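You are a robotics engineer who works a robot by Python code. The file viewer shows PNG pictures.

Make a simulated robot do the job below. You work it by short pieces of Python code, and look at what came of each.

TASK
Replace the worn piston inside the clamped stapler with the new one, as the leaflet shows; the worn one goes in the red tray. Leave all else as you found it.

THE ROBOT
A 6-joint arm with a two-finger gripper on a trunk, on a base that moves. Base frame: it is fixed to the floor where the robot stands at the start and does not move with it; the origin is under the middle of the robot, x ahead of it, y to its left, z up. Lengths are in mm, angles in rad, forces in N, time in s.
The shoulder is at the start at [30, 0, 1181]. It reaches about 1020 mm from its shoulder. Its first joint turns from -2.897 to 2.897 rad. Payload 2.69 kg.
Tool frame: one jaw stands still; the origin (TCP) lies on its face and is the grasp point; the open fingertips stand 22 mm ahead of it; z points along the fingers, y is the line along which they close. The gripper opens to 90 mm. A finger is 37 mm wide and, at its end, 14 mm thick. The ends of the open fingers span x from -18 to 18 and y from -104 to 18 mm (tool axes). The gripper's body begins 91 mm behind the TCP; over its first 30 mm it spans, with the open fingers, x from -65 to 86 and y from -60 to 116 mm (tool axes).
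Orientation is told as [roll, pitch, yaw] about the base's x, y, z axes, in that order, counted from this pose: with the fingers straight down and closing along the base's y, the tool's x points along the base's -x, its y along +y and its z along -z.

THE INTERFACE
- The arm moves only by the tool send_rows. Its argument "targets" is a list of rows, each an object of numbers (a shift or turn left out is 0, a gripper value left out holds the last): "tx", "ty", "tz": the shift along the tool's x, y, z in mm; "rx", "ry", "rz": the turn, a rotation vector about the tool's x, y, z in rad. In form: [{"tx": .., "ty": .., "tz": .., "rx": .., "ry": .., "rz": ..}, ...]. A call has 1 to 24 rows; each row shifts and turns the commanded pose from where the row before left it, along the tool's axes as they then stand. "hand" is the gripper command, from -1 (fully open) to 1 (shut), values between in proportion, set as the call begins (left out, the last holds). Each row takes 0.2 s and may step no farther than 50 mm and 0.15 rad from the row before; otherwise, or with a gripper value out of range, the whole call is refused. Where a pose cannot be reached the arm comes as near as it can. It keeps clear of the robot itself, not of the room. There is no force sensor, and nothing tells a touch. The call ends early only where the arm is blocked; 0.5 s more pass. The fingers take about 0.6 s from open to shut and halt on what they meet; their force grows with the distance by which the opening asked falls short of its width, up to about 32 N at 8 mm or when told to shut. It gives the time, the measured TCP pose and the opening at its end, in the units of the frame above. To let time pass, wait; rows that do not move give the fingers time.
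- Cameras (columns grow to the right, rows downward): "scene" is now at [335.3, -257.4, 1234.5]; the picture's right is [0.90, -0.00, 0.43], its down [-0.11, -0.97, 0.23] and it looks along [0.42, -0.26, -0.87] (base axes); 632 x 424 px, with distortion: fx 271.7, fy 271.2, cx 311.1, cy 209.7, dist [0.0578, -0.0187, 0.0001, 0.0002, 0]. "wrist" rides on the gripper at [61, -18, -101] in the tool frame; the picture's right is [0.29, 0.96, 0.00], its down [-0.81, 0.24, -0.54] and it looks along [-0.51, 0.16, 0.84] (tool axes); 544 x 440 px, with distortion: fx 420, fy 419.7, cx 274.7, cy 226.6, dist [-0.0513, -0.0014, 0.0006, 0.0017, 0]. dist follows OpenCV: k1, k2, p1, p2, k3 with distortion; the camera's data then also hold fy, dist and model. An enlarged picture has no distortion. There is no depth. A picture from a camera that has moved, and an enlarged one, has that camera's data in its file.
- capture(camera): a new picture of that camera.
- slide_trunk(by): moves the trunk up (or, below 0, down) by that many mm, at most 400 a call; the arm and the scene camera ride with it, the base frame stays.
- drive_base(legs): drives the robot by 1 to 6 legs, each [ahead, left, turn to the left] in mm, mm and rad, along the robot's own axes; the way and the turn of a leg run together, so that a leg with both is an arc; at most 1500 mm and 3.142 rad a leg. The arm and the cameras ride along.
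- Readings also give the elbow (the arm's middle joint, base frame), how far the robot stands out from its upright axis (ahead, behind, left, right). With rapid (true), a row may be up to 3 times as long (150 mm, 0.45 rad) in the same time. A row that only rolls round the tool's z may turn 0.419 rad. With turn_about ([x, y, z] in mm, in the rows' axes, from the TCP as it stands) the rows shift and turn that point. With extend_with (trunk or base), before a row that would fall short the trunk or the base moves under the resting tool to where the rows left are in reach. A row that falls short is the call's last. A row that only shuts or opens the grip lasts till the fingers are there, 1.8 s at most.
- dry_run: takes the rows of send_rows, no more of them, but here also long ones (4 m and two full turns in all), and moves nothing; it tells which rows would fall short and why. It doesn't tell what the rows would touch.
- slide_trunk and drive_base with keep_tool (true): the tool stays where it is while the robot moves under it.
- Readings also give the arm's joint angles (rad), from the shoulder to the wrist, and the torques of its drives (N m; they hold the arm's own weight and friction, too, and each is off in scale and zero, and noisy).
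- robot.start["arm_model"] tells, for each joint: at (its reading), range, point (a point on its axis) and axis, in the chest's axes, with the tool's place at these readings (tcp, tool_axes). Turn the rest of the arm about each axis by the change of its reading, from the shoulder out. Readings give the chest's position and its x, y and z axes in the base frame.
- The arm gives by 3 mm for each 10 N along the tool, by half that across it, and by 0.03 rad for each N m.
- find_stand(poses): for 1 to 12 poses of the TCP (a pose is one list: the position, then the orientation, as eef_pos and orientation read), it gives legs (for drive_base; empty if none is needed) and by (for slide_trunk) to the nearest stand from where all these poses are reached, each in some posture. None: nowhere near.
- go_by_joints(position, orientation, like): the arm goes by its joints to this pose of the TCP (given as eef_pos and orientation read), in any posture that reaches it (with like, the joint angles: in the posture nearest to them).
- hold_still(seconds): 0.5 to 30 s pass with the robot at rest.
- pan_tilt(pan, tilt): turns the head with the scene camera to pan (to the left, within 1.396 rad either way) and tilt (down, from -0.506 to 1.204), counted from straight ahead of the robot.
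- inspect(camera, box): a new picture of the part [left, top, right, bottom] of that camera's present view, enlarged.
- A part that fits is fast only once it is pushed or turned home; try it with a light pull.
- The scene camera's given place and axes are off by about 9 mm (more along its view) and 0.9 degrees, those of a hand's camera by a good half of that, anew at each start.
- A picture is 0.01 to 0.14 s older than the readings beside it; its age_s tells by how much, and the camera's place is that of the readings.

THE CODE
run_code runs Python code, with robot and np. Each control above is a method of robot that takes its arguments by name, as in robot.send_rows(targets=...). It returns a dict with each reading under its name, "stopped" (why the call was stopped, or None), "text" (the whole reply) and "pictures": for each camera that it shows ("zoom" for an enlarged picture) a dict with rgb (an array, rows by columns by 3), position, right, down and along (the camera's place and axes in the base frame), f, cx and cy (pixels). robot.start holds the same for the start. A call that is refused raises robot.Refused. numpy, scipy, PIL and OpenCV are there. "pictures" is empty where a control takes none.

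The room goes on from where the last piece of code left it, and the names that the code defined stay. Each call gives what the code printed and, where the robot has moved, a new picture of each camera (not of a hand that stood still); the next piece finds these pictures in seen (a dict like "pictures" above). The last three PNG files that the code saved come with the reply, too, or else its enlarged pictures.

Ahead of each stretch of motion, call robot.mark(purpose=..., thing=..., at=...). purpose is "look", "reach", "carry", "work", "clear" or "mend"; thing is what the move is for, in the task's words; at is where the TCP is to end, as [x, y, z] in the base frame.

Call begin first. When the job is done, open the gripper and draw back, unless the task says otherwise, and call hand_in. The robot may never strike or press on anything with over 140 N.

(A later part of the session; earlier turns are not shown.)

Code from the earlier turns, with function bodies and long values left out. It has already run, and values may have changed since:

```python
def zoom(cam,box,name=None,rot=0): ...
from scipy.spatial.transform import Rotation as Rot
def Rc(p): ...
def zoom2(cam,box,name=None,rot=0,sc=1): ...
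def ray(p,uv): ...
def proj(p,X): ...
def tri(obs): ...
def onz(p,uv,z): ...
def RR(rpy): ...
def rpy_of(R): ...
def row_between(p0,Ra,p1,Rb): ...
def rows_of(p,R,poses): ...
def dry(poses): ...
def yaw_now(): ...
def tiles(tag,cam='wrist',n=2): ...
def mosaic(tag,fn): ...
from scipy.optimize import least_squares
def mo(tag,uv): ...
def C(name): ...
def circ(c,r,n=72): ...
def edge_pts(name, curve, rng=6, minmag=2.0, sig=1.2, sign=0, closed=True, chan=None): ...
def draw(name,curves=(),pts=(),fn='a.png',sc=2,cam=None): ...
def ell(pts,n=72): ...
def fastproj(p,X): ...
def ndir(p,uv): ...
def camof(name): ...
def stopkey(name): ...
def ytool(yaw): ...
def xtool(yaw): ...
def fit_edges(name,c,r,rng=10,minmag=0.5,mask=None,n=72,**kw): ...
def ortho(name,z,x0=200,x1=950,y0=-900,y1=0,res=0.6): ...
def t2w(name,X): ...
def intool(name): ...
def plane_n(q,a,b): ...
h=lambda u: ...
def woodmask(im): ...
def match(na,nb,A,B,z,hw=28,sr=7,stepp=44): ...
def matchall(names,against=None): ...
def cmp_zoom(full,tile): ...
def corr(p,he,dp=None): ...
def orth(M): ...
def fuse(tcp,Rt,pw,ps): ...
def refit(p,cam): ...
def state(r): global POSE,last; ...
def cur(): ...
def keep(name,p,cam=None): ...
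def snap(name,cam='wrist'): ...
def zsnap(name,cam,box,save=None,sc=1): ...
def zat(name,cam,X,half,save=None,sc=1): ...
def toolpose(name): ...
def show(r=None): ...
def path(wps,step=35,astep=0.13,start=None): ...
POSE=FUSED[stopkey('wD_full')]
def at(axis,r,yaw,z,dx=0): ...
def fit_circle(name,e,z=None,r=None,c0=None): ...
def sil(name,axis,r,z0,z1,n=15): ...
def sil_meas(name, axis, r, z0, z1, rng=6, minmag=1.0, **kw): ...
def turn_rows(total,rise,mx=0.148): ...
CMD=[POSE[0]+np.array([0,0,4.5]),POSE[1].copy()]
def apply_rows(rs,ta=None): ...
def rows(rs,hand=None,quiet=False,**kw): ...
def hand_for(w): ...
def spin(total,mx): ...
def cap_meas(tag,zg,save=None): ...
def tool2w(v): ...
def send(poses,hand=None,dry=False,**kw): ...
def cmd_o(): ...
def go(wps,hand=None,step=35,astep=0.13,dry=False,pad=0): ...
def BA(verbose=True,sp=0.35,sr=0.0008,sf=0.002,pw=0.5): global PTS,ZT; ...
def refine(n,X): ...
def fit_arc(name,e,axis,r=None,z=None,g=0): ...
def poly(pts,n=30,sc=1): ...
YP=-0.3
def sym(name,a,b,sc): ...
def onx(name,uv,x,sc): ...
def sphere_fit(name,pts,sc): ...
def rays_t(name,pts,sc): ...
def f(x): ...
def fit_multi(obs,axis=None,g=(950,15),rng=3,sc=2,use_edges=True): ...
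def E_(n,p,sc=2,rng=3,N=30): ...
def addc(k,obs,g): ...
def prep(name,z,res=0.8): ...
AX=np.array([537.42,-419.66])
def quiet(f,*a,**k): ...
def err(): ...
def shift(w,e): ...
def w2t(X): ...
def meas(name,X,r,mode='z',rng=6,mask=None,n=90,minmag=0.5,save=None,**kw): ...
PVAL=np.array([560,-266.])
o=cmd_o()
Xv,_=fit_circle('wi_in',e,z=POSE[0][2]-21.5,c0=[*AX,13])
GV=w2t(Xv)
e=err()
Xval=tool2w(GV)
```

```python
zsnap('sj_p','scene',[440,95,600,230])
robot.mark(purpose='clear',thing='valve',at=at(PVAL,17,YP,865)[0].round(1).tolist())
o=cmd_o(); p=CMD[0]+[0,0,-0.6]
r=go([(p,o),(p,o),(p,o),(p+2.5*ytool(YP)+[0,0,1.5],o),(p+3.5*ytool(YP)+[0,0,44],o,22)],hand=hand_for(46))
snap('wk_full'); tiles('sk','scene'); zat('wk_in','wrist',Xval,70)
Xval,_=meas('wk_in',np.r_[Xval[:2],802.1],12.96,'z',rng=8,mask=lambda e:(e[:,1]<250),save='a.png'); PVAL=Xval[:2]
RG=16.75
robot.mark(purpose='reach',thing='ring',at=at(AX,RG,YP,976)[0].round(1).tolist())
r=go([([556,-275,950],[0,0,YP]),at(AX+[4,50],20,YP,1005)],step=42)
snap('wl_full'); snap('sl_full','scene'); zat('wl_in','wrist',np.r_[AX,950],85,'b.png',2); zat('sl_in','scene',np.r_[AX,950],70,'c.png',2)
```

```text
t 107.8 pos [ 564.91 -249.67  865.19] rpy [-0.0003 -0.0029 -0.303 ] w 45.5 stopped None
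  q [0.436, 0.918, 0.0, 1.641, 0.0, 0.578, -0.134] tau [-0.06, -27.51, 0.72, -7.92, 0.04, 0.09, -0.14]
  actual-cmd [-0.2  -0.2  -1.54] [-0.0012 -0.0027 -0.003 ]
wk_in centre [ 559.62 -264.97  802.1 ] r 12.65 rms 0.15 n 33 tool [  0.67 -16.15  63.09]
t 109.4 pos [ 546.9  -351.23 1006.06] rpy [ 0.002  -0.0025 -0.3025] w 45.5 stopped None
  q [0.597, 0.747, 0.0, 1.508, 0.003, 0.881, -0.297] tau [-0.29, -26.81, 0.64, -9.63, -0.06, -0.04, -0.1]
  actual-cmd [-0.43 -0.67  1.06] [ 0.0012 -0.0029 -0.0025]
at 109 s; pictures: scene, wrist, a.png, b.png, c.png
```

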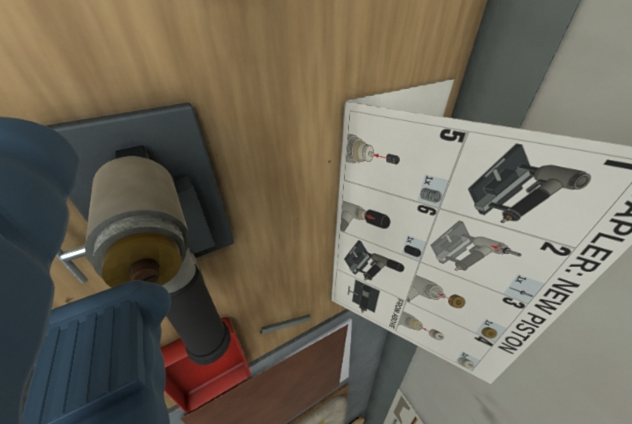

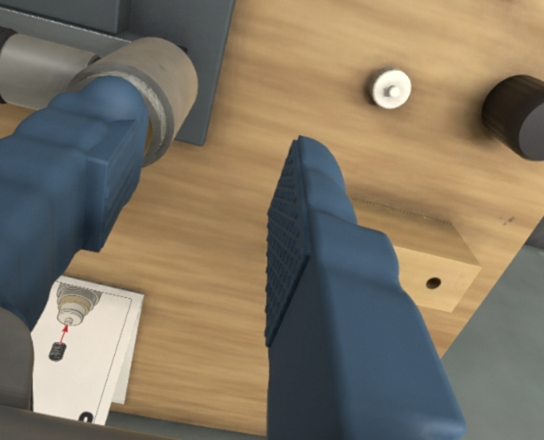

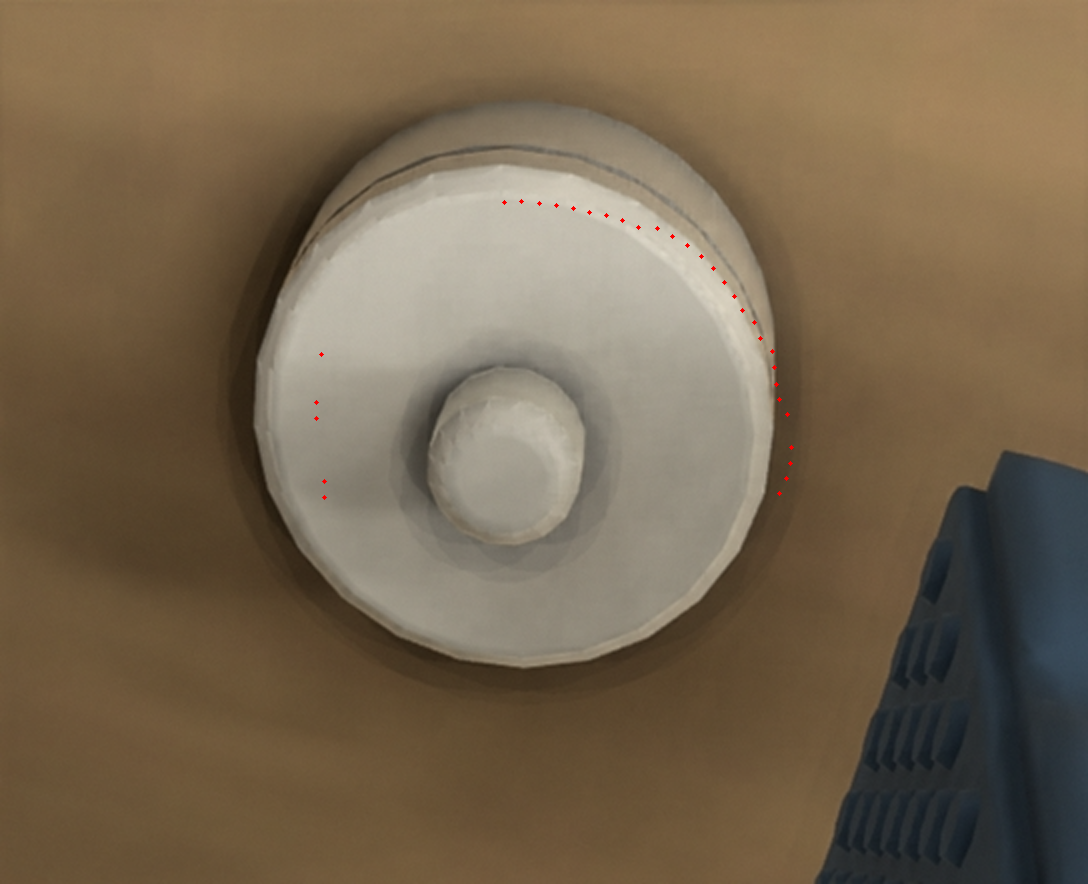

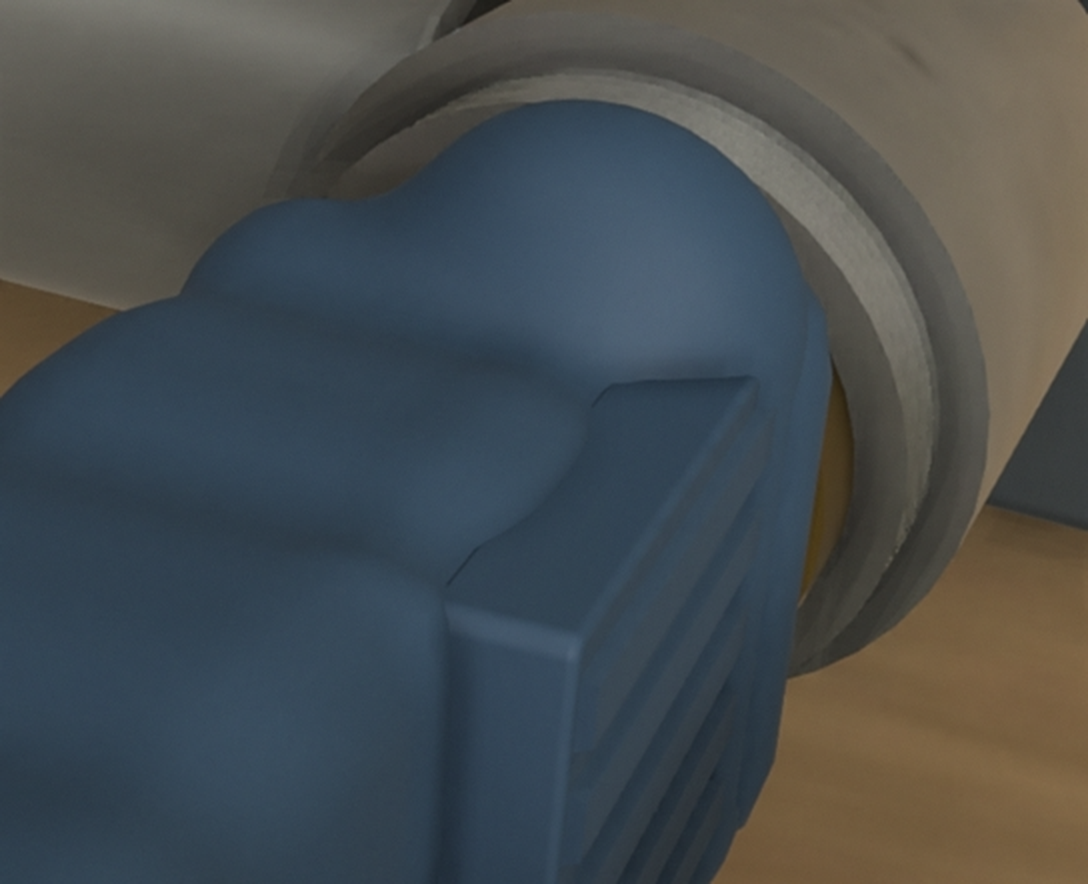

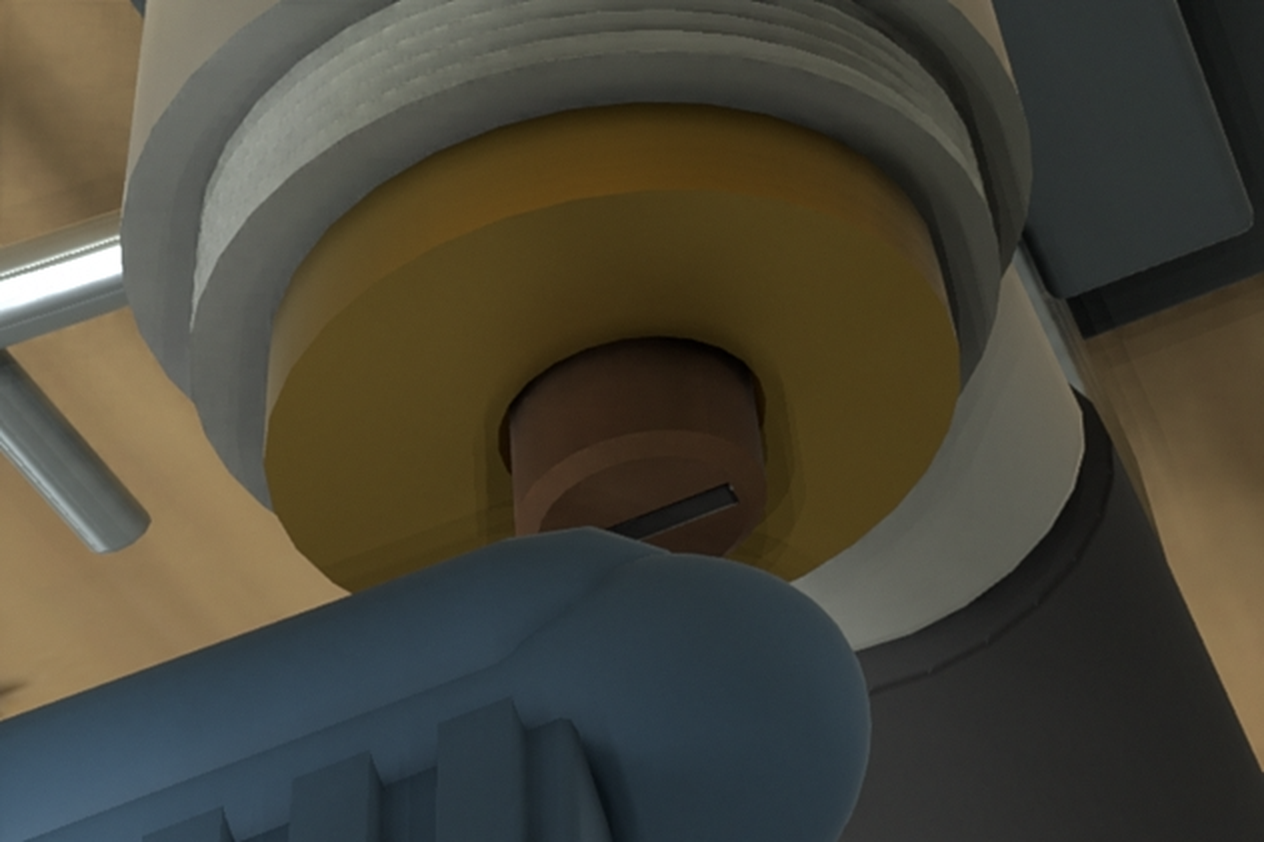

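```python
e=E_('wk_in',[(277,400),(300,300),(370,235),(440,208),(510,201),(600,220),(680,270),(735,350),(752,430),(735,530)])[1]
Xval,_=fit_circle('wk_in',e,z=802.1,c0=[*PVAL,13]); PVAL=Xval[:2]
r=go([at(AX+[0,12],20,YP,1000),at(AX,19.5,YP,992),at(AX,19.2,YP,985)+(10,)],step=30)
print(w2t(np.r_[AX,950.4]))
snap('wm_full'); snap('sm_full','scene'); zat('wm_in','wrist',np.r_[AX,950],100,'a.png',2); zat('wm_stem','wrist',np.r_[AX,957],45,'b.png',2)
```

```text
wk_in centre [ 559.64 -267.3   802.1 ] r 13.0 rms 0.168 n 30 tool [ -0.04 -18.38  63.09]
t 110.5 pos [ 542.87 -401.63  985.75] rpy [ 0.0002 -0.0026 -0.3024] w 45.5 stopped None
  q [0.665, 0.833, 0.0, 1.401, 0.002, 0.904, -0.363] tau [-0.53, -28.97, 0.64, -9.72, -0.08, -0.06, -0.08]
  actual-cmd [-0.22 -0.31  0.75] [-0.0005 -0.0025 -0.0024]
[ -0.07 -18.84  35.34]
at 111 s; pictures: scene, wrist, a.png, b.png
```

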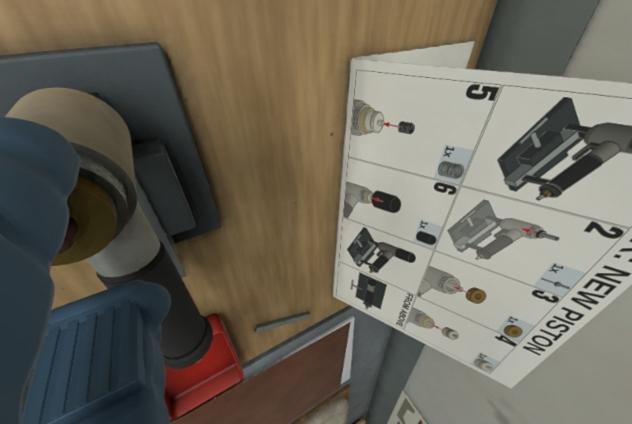

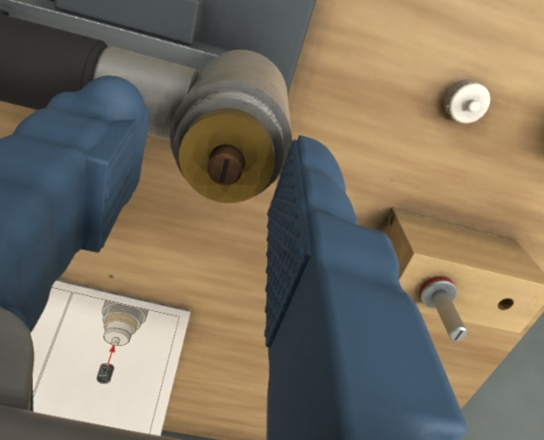

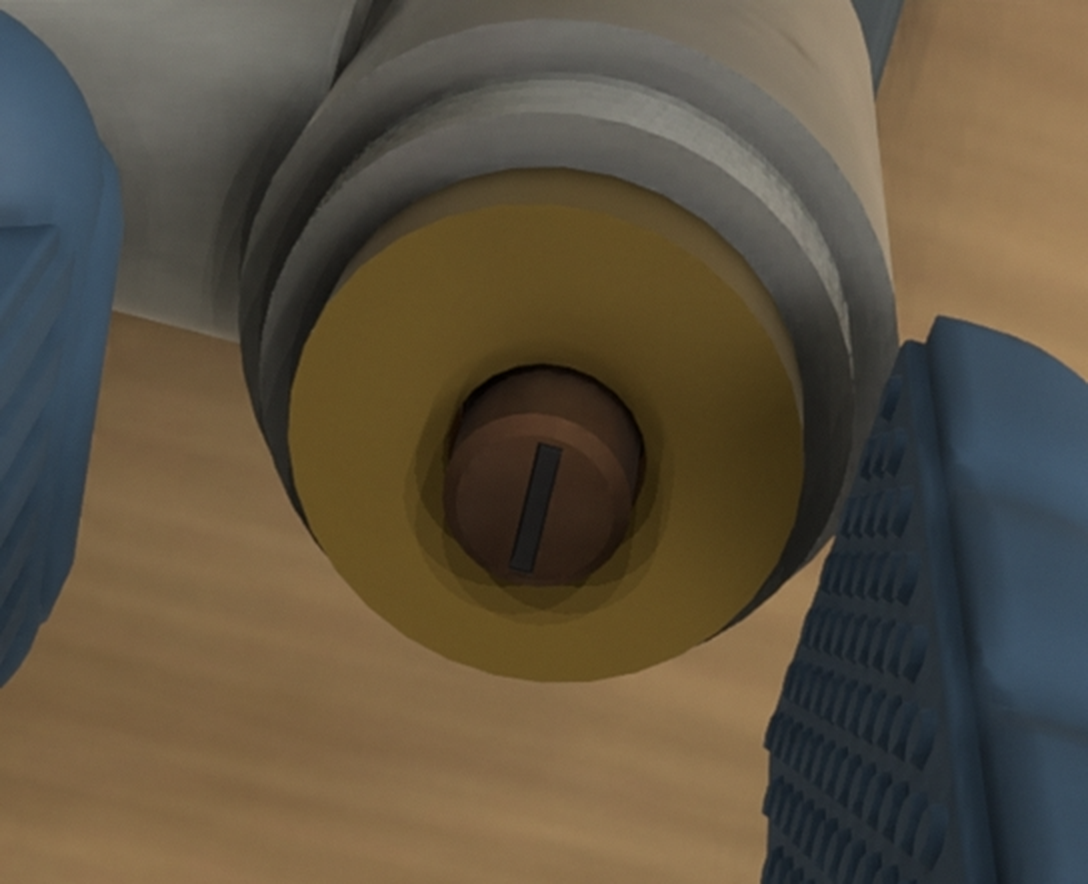

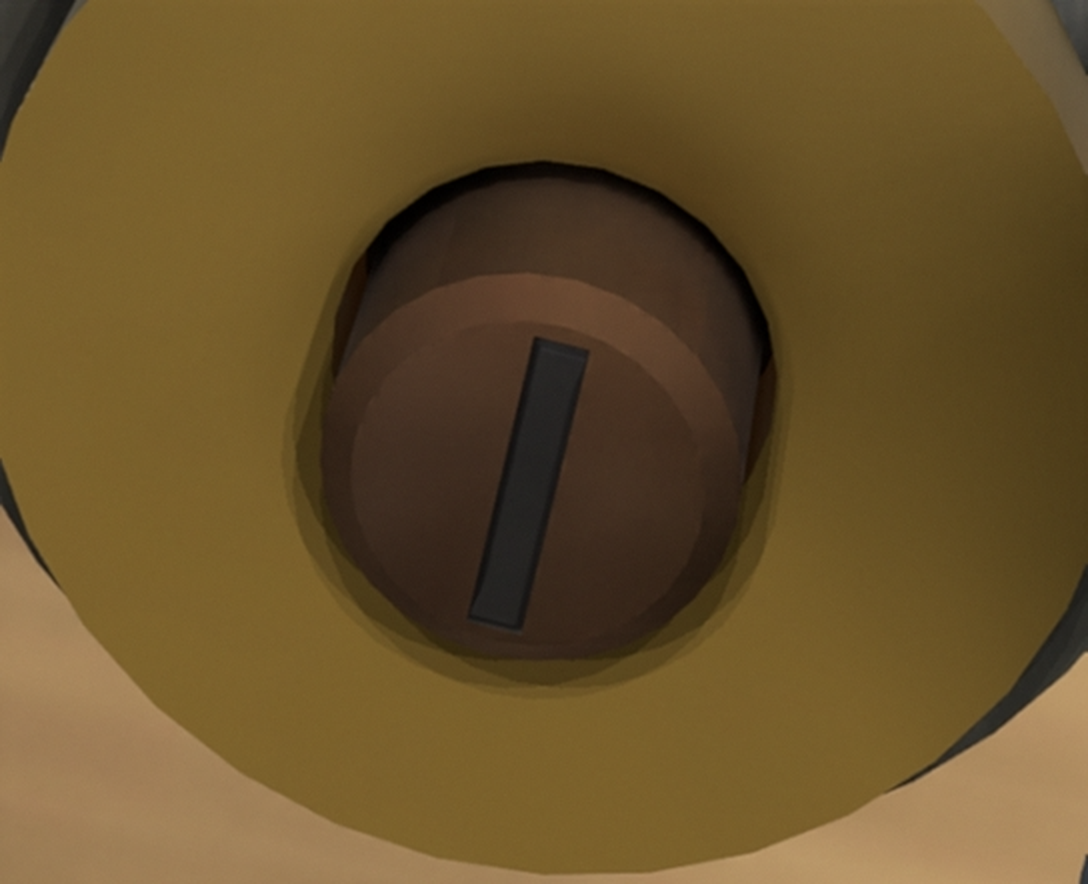

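```python
e=np.vstack([E_('wm_in',[(290,430),(315,325),(390,245),(470,210),(545,203),(640,230),(730,290),(790,380),(804,460)])[1],E_('wm_in',[(322,560),(380,625),(470,670),(560,682),(640,672),(700,645)])[1]])
Xr,rr=fit_circle('wm_in',e,z=950.4,c0=[*AX,16.7]); fit_circle('wm_in',e,r=16.75,c0=[*AX,950.4])
print('ringtop 2view',fit_multi([('wm_in',[(290,430),(315,325),(390,245),(470,210),(545,203),(640,230),(730,290),(790,380),(804,460)]),('sl_in',[(267,470),(290,375),(380,280),(520,212),(670,190),(810,212),(910,275),(958,370),(930,465),(840,550)])],g=(950,16.7)))
print('necktop 2view',fit_multi([('wm_in',[(265,340),(320,220),(420,140),(540,113),(660,135),(770,210),(840,320)]),('sl_in',[(192,350),(240,235),(360,130),(520,68),(680,52),(830,80),(940,150),(995,250)])],g=(942,20)))
print('stem chamfer low',fit_multi([('wm_stem',[(335,385),(380,322),(450,283),(525,273),(600,290),(680,345),(730,410)]),('sl_in',[(530,500),(570,462),(630,437),(690,432),(745,455)])],g=(957,6)))
print('stem top',fit_multi([('wm_stem',[(352,470),(375,390),(440,338),(520,320),(600,345),(670,400),(703,480)]),('sl_in',[(542,525),(570,490),(630,463),(690,458),(735,475)])],g=(958,5)))
print('hole',fit_multi([('wm_stem',[(335,340),(370,245),(450,182),(545,161),(640,185),(720,250),(768,335)]),('sl_in',[(502,425),(530,382),(590,347),(660,337),(720,350),(758,385)])],g=(950,6.4)))
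def slot(name,a,b,z,sc=2):
    h=lambda u:((u[0]+.5)/sc-.5,(u[1]+.5)/sc-.5); c=C(name)
    def oz(u):
        o,v=ray(c,h(u)); return o+v*(z-o[2])/v[2]
    A,B=oz(a),oz(b); ang=np.arctan2(B[1]-A[1],B[0]-A[0]); print(name,'mid',((A+B)/2).round(2),'len',np.linalg.norm(B-A).round(2),'angle',round(ang,4),round(np.degrees(ang),1)); return ang
slot('wm_stem',(562,344),(495,624),958.5)
slot('wG_p',(784,485),(764,560),900.8,1.5); slot('w2',(247,350),(235,365),900.8,1)
print(tri([(C('wm_stem'),(247.5,311.5)),(C('sl_in'),(366,246.5))]))
```

```text
wm_in centre [ 537.92 -420.11  950.4 ] r 17.03 rms 0.072 n 58 tool [ -0.68 -19.13  35.34]
wm_in centre [ 536.92 -419.83  952.71] r 16.75 rms 0.071 n 58 tool [  0.35 -19.15  33.03]
ringtop 2view (array([ 950.16,   17.02,  537.93, -420.04]), np.float64(0.1))
necktop 2view (array([ 942.05,   20.49,  537.94, -420.01]), np.float64(0.06))
stem chamfer low (array([ 957.18,    5.96,  537.93, -420.11]), np.float64(0.03))
stem top (array([ 958.16,    4.95,  537.92, -420.08]), np.float64(0.06))
hole (array([ 950.06,    6.51,  537.92, -420.07]), np.float64(0.07))
wm_stem mid [ 537.88 -420.07  958.5 ] len 8.99 angle -0.2818 -16.1
wG_p mid [ 680.37 -284.7   900.8 ] len 8.9 angle -0.264 -15.1
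w2 mid [ 679.19 -285.52  900.8 ] len 8.7 angle -0.2362 -13.5
(array([ 542.2, -421.3,  958.5]), [0.0, 0.0])
at 111 s; pictures: none, as the robot has not moved
```

```python
ANG_OLD=-0.2818
r=rows([dict(tz=5.5,ty=-0.8,tx=-0.4),dict(tz=4.9,ty=-0.8,tx=-0.2)])
snap('wn_full'); zat('wn_in','wrist',np.r_[AX,950],100)
YEL=[0.5,0.5,-1.0]
Xr,_=meas('wn_in',np.r_[AX,950.1],17.0,'z',rng=8,mask=lambda e:(e[:,0]<380)&(e[:,1]>150),chan=YEL,sign=-1,save='a.png')
```

```text
t 111.1 pos [ 543.47 -402.68  977.15] rpy [-0.0003 -0.0019 -0.302 ] w 45.5 stopped None
  q [0.665, 0.846, 0.0, 1.396, 0.002, 0.892, -0.363] tau [0.99, -24.82, 0.71, -8.34, -0.13, -0.31, -0.19]
  actual-cmd [0.27 0.34 2.55] [-0.0008 -0.0018 -0.002 ]
wn_in centre [ 537.91 -420.08  950.1 ] r 16.98 rms 0.056 n 44 tool [  0.18 -18.25  27.05]
at 111 s; pictures: scene, wrist, a.png
```

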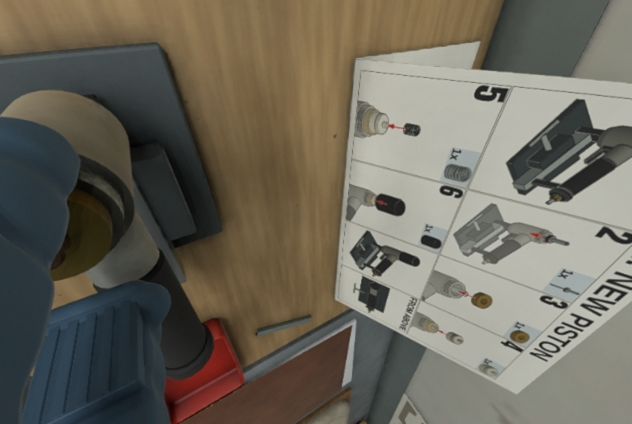

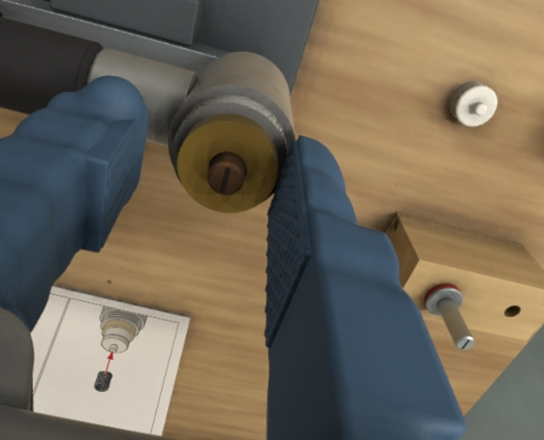

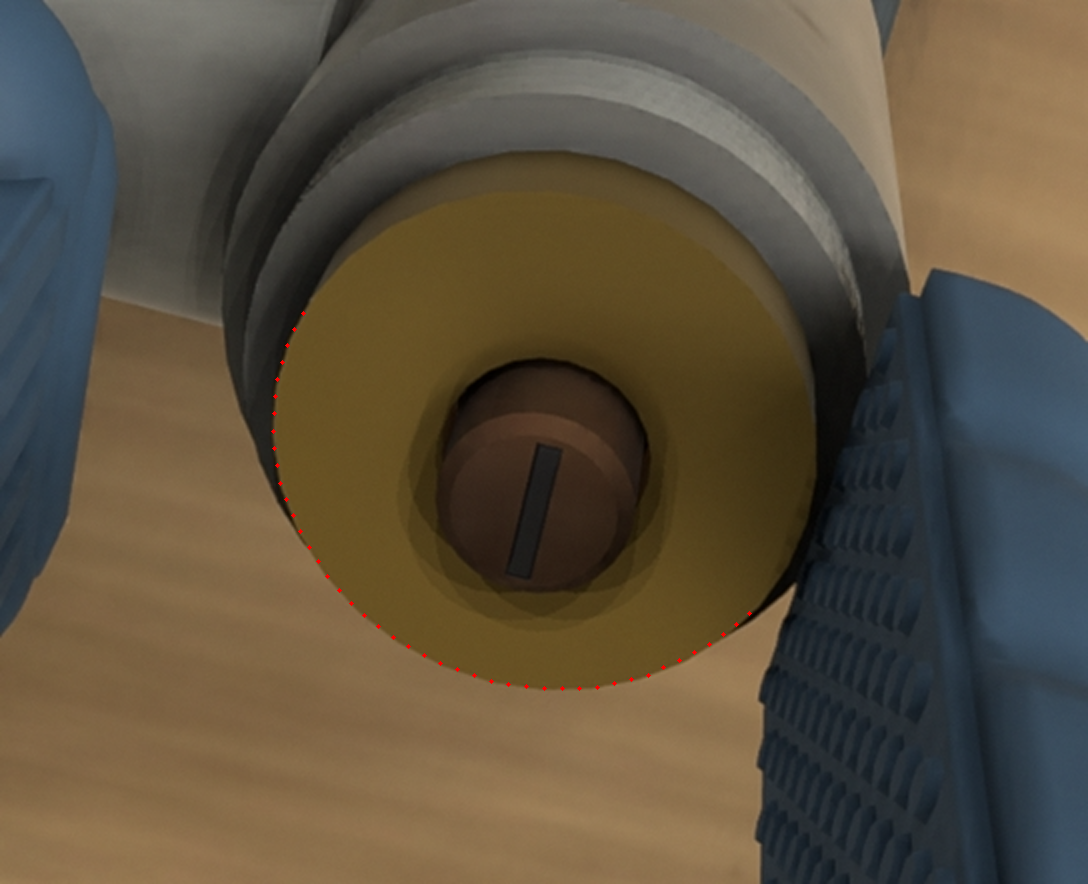

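```python
r=rows([dict(tz=-1.8,ty=-0.9),{},{},{}],hand=hand_for(27))
snap('wo_full'); snap('so_full','scene'); zat('wo_in','wrist',np.r_[AX,950],115)
Xr,_=meas('wo_in',np.r_[AX,950.1],17.0,'z',rng=8,mask=lambda e:(e[:,0]<340)&(e[:,0]>180)&(e[:,1]>200),chan=YEL,sign=-1,save='a.png')
zsnap('so_in','scene',[40,150,190,330],'b.png',1.7)
```

```text
t 112.0 pos [ 542.99 -404.23  980.15] rpy [-0.0072 -0.0028 -0.3026] w 27.3 stopped None
  q [0.665, 0.845, 0.0, 1.395, -0.005, 0.894, -0.36] tau [-0.02, -24.75, 0.69, -7.36, -0.01, -0.04, -0.08]
  actual-cmd [ 0.06 -0.34  3.75] [-0.0077 -0.0006 -0.0026]
wo_in centre [ 540.67 -420.69  950.1 ] r 14.98 rms 0.166 n 27 tool [ -2.61 -16.19  30.17]
at 112 s; pictures: scene, wrist, a.png, b.png
```

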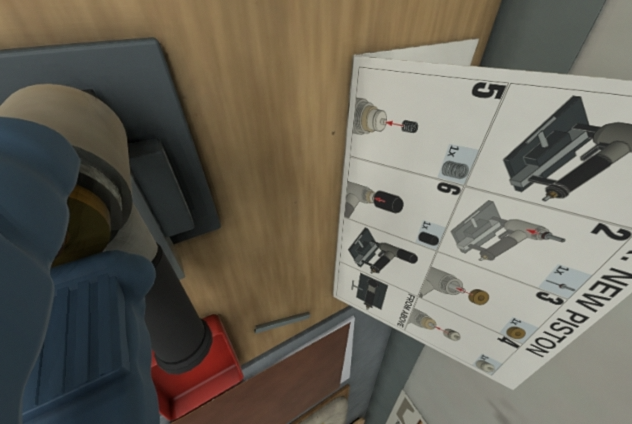

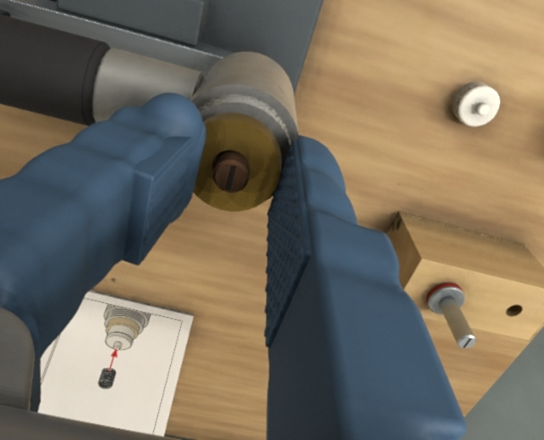

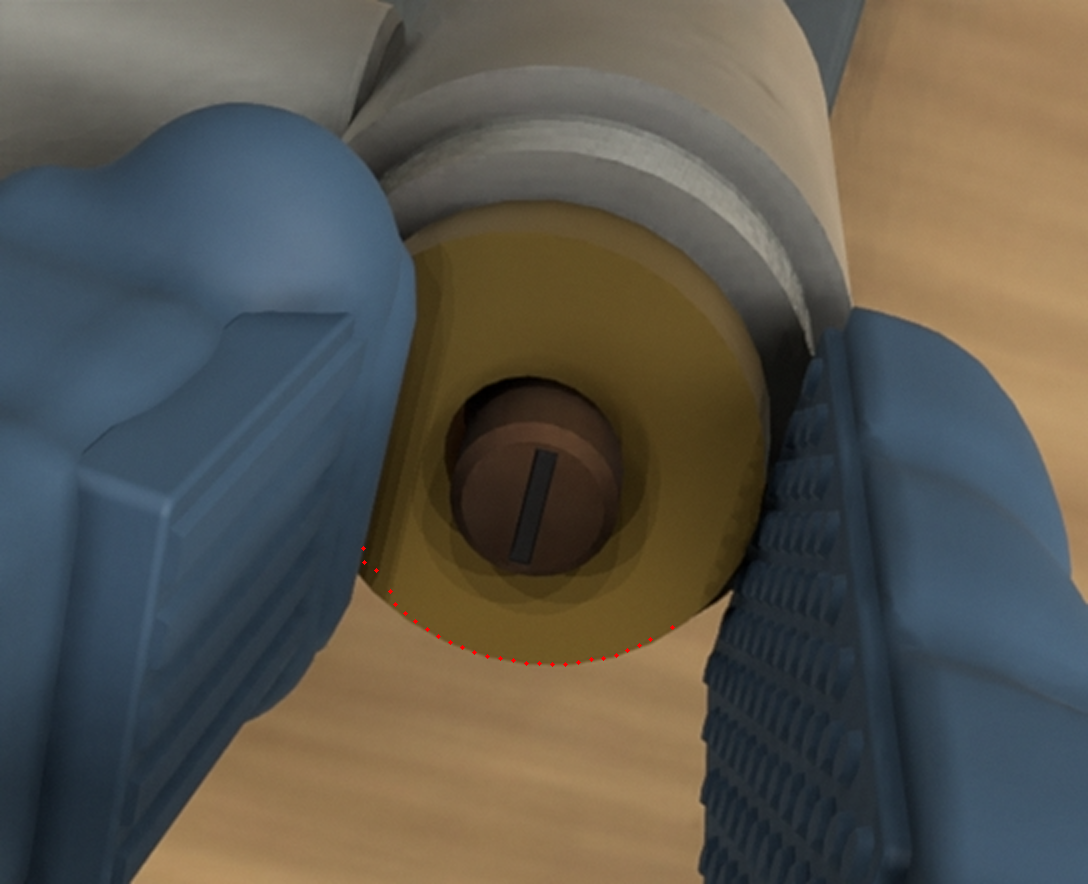

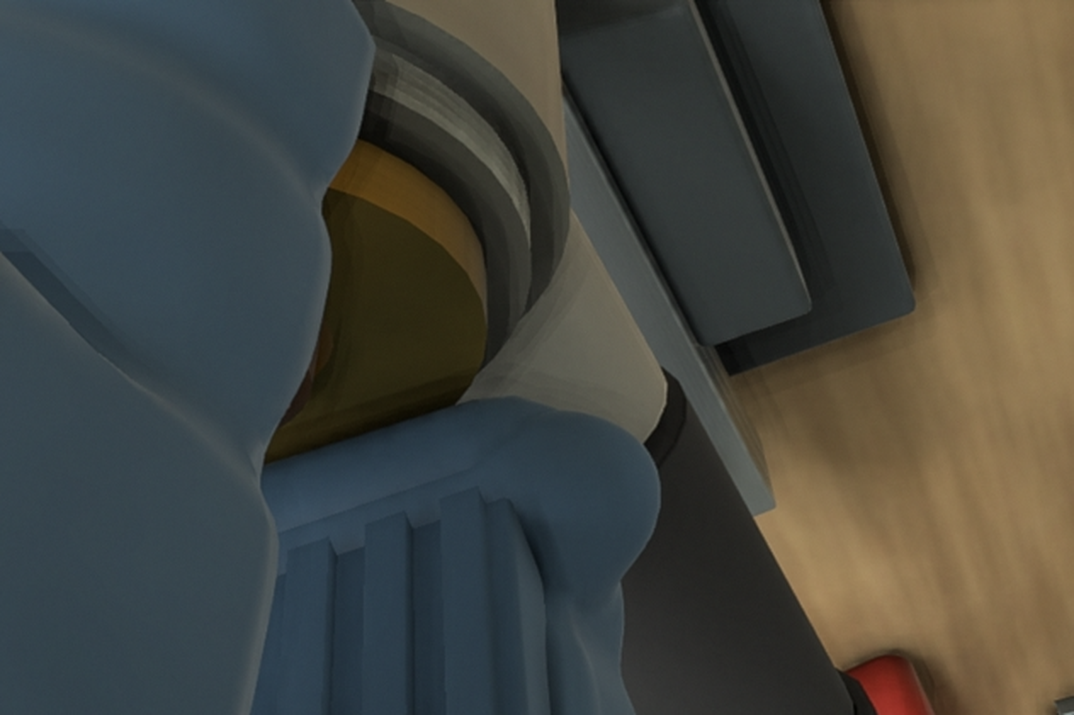

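```python
def lean(axis,zedge,r,ze,yaw,al,gap=0,dz=0,dx=0):
    o=[al,0,yaw]; e=np.r_[axis[:2],zedge+dz]+(r+gap)*ytool(yaw)+dx*xtool(yaw); return (e-RR(o)@np.array([0,0,ze]),o)
AL=0.12; AXR=np.array([537.92,-420.08])
robot.mark(purpose='mend',thing='ring',at=lean(AXR,950.1,17,27.3,YP,AL)[0].round(1).tolist())
o=cmd_o()
r=go([(CMD[0]+[0,0,4.5],o),lean(AXR,950.1,17,27.3,YP,AL,gap=1.8,dz=3.5),lean(AXR,950.1,17,27.3,YP,AL,gap=1.5,dz=1.0)],hand=hand_for(46),astep=0.045)
snap('wp_full'); snap('sp_full','scene'); zat('wp_in','wrist',np.r_[AX,950],115)
Xr,_=meas('wp_in',np.r_[AXR,950.1],17.0,'z',rng=8,mask=lambda e:(e[:,0]<360)&(e[:,1]>150),chan=YEL,sign=-1,save='a.png')
print('edge in tool',w2t(Xr+17*ytool(YP)),'far edge',w2t(Xr-17*ytool(YP)))
```

```text
t 113.7 pos [ 541.76 -406.37  977.77] rpy [ 0.1184  0.0004 -0.3023] w 46.5 stopped None
  q [0.712, 0.874, 0.0, 1.344, 0.133, 0.972, -0.487] tau [0.04, -29.28, 0.6, -10.15, 0.04, 0.11, -0.1]
  actual-cmd [-0.66 -0.84 -0.43] [-0.0014  0.0008 -0.0023]
wp_in centre [ 538.17 -419.66  950.1 ] r 16.95 rms 0.052 n 42 tool [ -0.53 -16.93  25.85]
edge in tool [-0.49 -0.05 27.86] far edge [ -0.57 -33.81  23.85]
at 114 s; pictures: scene, wrist, a.png
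```

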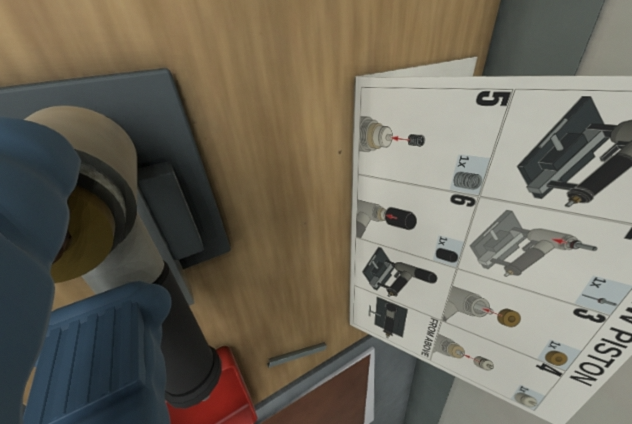

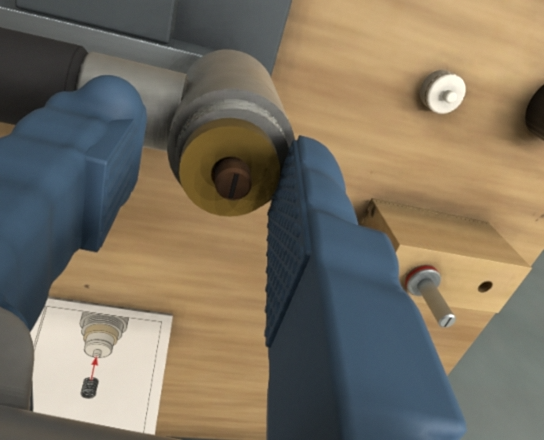

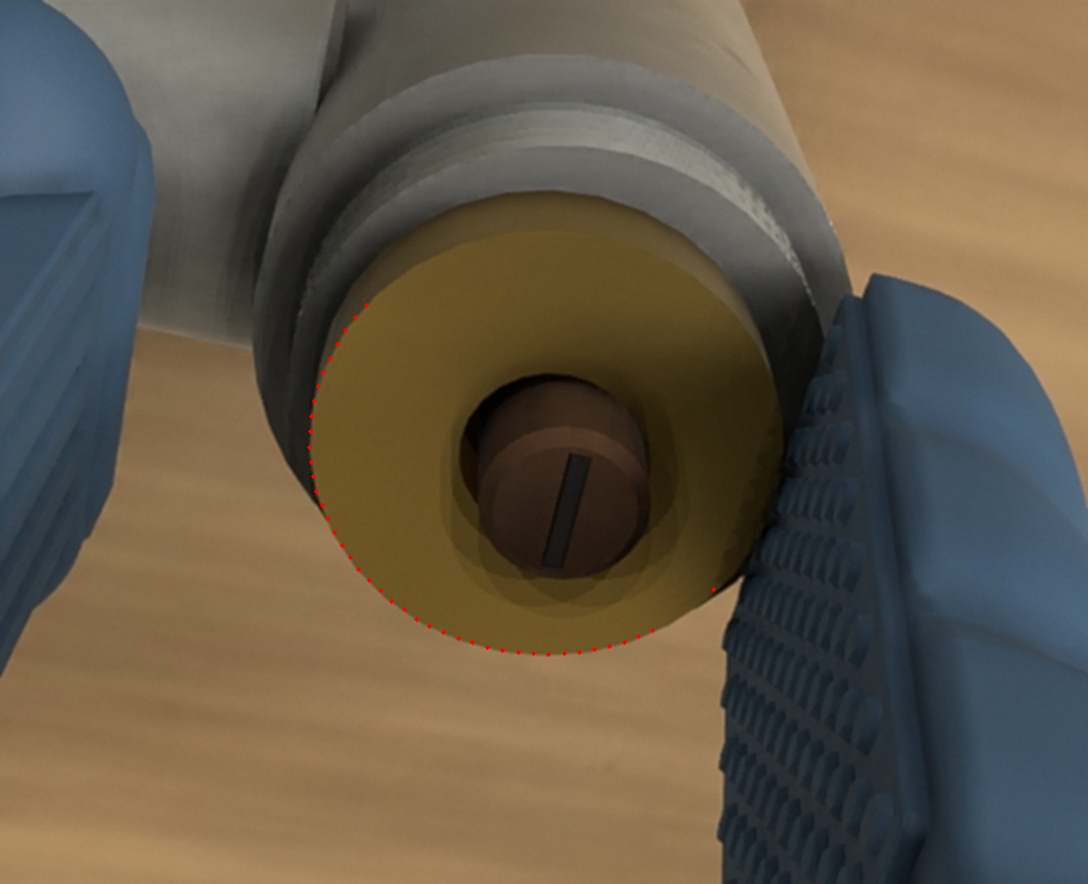

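```python
r=go([(CMD[0]+[0,0,-0.7],cmd_o())],hand=hand_for(28),pad=3)
snap('wq_full'); snap('sq_full','scene'); zat('wq_in','wrist',np.r_[AX,950],115)
Xr,_=meas('wq_in',np.r_[AXR,950.1],17.0,'z',rng=8,mask=lambda e:(e[:,0]<360)&(e[:,1]>245),chan=YEL,sign=-1,save='a.png')
zsnap('sq_in','scene',[40,150,190,330],'b.png',1.7)
```

```text
t 114.9 pos [ 542.07 -406.88  983.43] rpy [ 0.1079 -0.0009 -0.304 ] w 28.7 stopped None
  q [0.709, 0.869, 0.0, 1.337, 0.12, 0.977, -0.475] tau [-1.27, -23.16, 0.64, -7.24, 0.36, -0.01, -0.13]
  actual-cmd [-0.35 -1.35  5.93] [-0.0118  0.0028 -0.004 ]
wq_in centre [ 541.04 -419.45  950.1 ] r 15.68 rms 0.135 n 30 tool [ -2.75 -15.83  31.82]
at 115 s; pictures: scene, wrist, a.png, b.png
```

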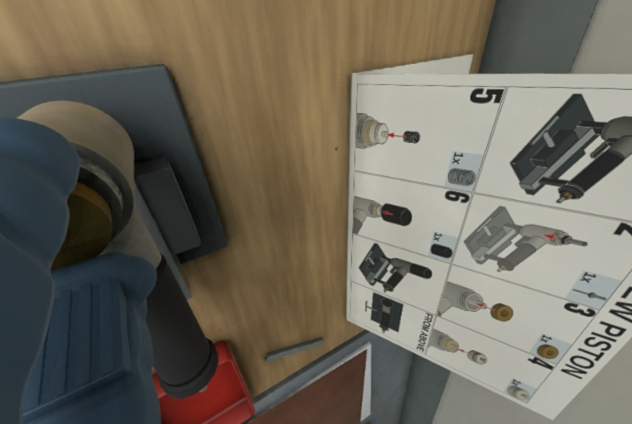

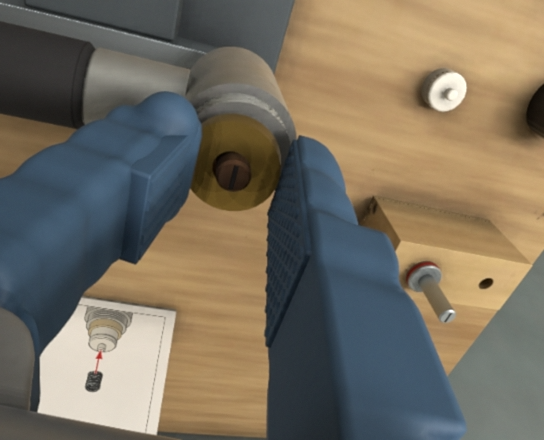

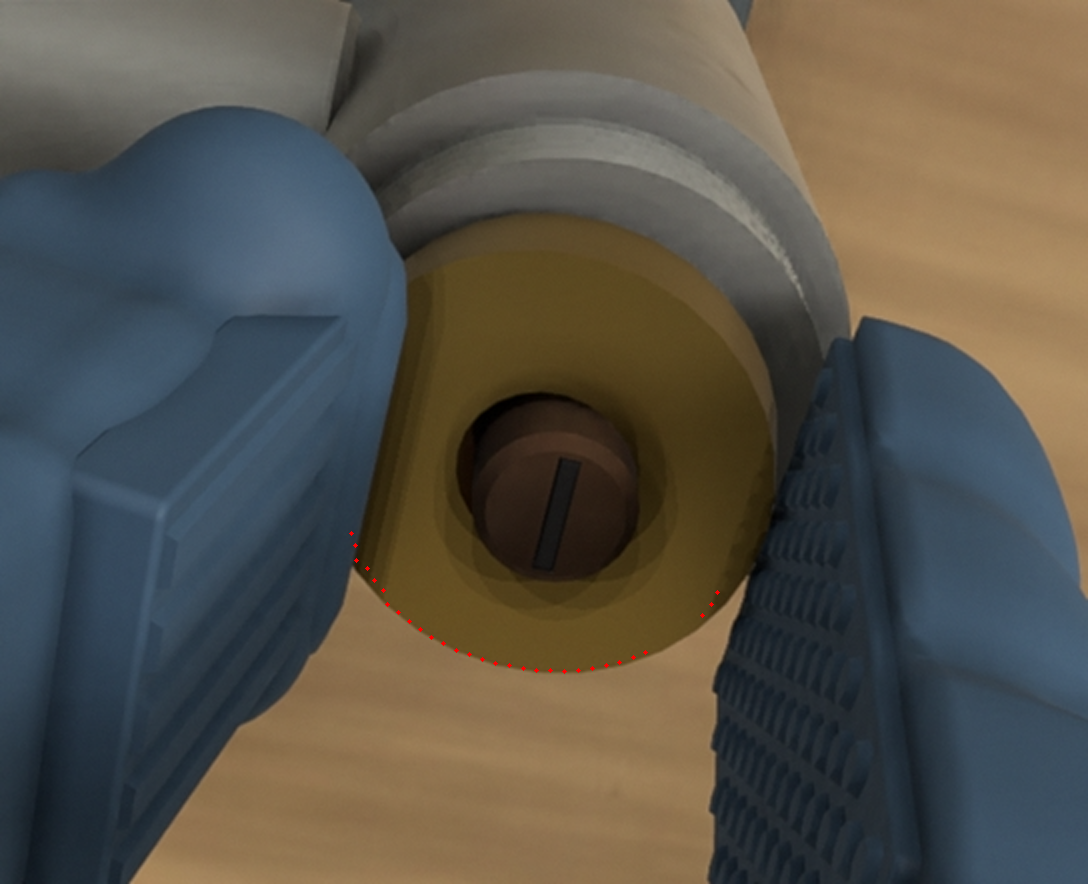

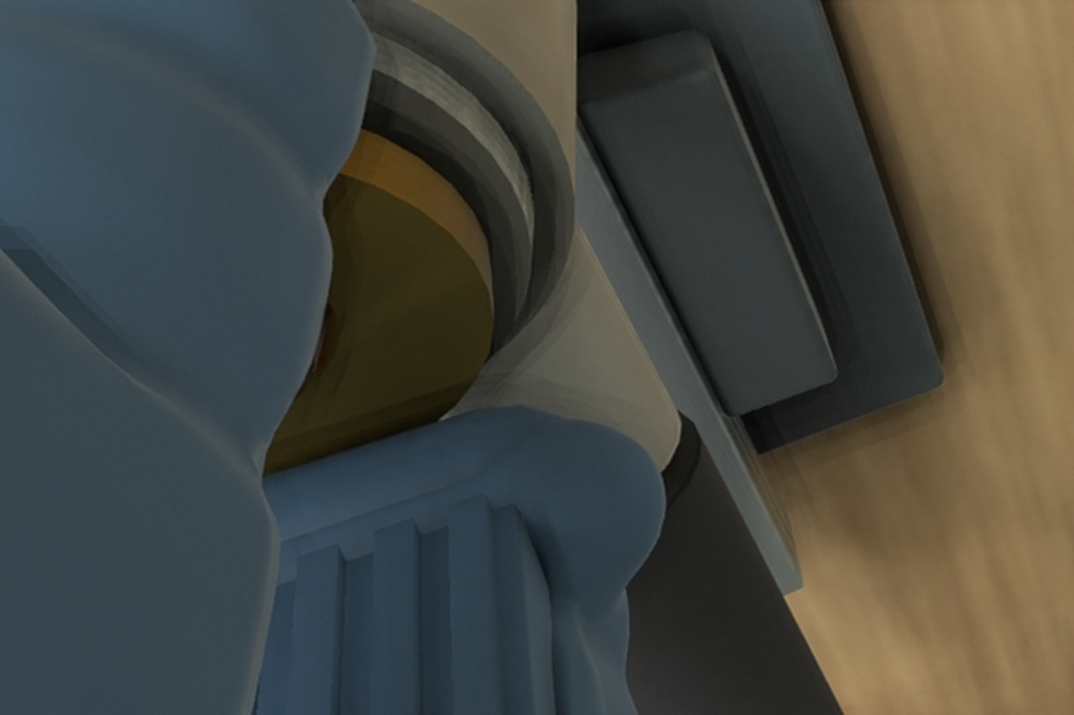

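```python
def yz_line(name,pts,sc):
    q=intool(name); out=[]
    for u,v in pts:
        o,d=ray(q,((u+.5)/sc-.5,(v+.5)/sc-.5)); out.append(np.degrees(np.arctan2(d[1],d[2])))
    return o[1:].round(2),np.round(out,2)
print('wrist w28.7',yz_line('wq_in',[(405,320),(385,420),(365,520)],2))
print('scene w28.7',yz_line('sq_in',[(270,474),(350,451),(430,427)],1.7))
print('wrist w27.3',yz_line('wo_in',[(414,320),(392,430),(372,520)],2))
print('scene w27.3',yz_line('so_in',[(270,462),(360,434),(450,406)],1.7))
print('scene w45.5',yz_line('sl_in',[(5,719),(300,614),(520,537)],2))
print('wrist w45.5',yz_line('wl_in',[(828,380),(800,590),(778,740)],2))
print('scene w90',yz_line('sD_mv',[(400,531),(600,432),(820,328)],2))
print('wrist w13.3',yz_line('wd_in',[(467,310),(440,420),(385,600)],2))
def fit_pose(obs,r,g):
    E=[(intool(n),e) for n,e in obs]; E=[(c['position'],ndir(c,e)@Rc(c).T) for c,e in E]
    def f(x):
        n=Rot.from_rotvec([x[3],x[4],0]).apply([0,0,1]); out=[]
        for o,d in E:
            h=o+d*(((x[:3]-o)@n)/(d@n))[:,None]; out.append(np.linalg.norm(h-x[:3],axis=1)-r)
        return np.concatenate(out)
    s=least_squares(f,list(g)+[0,0],loss='soft_l1',f_scale=.06); n=Rot.from_rotvec([s.x[3],s.x[4],0]).apply([0,0,1])
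    print('tool centre',s.x[:3].round(2),'axis in tool',n.round(3),'rms',np.sqrt(np.mean(s.fun**2)).round(3)); return s.x[:3],n
ow=np.vstack([E_('wq_in',[(410,280),(470,258),(540,250),(630,272),(710,325),(760,400)])[1],E_('wq_in',[(365,575),(420,630),(490,662),(560,672),(640,655),(700,615)])[1]])
os_=E_('sq_in',[(345,175),(400,195),(460,240),(490,300),(490,350),(470,390)],sc=1.7)[1]
c,n=fit_pose([('wq_in',ow),('sq_in',os_)],17,[0,-17,30]); print('world',tool2w(c),POSE[1]@n)
ey=np.array([0,1,0])-n*n[1]; ey/=np.linalg.norm(ey); print('near',c+17*ey,'far',c-17*ey)
ow=np.vstack([E_('wo_in',[(418,250),(470,235),(540,230),(620,250),(700,305),(750,380)])[1],E_('wo_in',[(372,585),(420,625),(480,654),(550,664),(630,648),(690,615)])[1]])
os_=E_('so_in',[(335,190),(390,212),(450,255),(482,305),(485,350),(470,385)],sc=1.7)[1]
c,n=fit_pose([('wo_in',ow),('so_in',os_)],17,[0,-17,30]); ey=np.array([0,1,0])-n*n[1]; ey/=np.linalg.norm(ey); print('near',c+17*ey,'far',c-17*ey)
```

```text
wrist w28.7 (array([ -20.76, -103.5 ]), array([-3.67, -3.61, -3.54]))
scene w28.7 (array([ 43.43, -67.52]), array([-37.69, -37.79, -37.85]))
wrist w27.3 (array([ -20.76, -103.5 ]), array([-3.07, -2.98, -2.97]))
scene w27.3 (array([ 43.43, -67.52]), array([-37.22, -37.24, -37.26]))
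scene w45.5 (array([ 43.43, -67.52]), array([-43.49, -43.52, -43.56]))
wrist w45.5 (array([ -20.76, -103.5 ]), array([-11.19, -11.13, -11.13]))
scene w90 (array([ 43.43, -67.52]), array([-59.15, -59.11, -59.14]))
wrist w13.3 (array([ -20.76, -103.5 ]), array([3.45, 3.56, 3.5 ]))
tool centre [ -0.32 -17.02  29.51] axis in tool [0.022 0.024 0.999] rms 0.083
world [ 538.288  -420.0953  952.2671] [ 0.0193  0.1314 -0.9911]
near [-0.3262 -0.028  29.1039] far [ -0.3087 -34.0184  29.9081]
tool centre [  0.32 -17.19  28.73] axis in tool [-0.003  0.059  0.998] rms 0.103
near [ 0.3208 -0.2185 27.7281] far [  0.3146 -34.1596  29.7273]
at 115 s; pictures: none, as the robot has not moved
```

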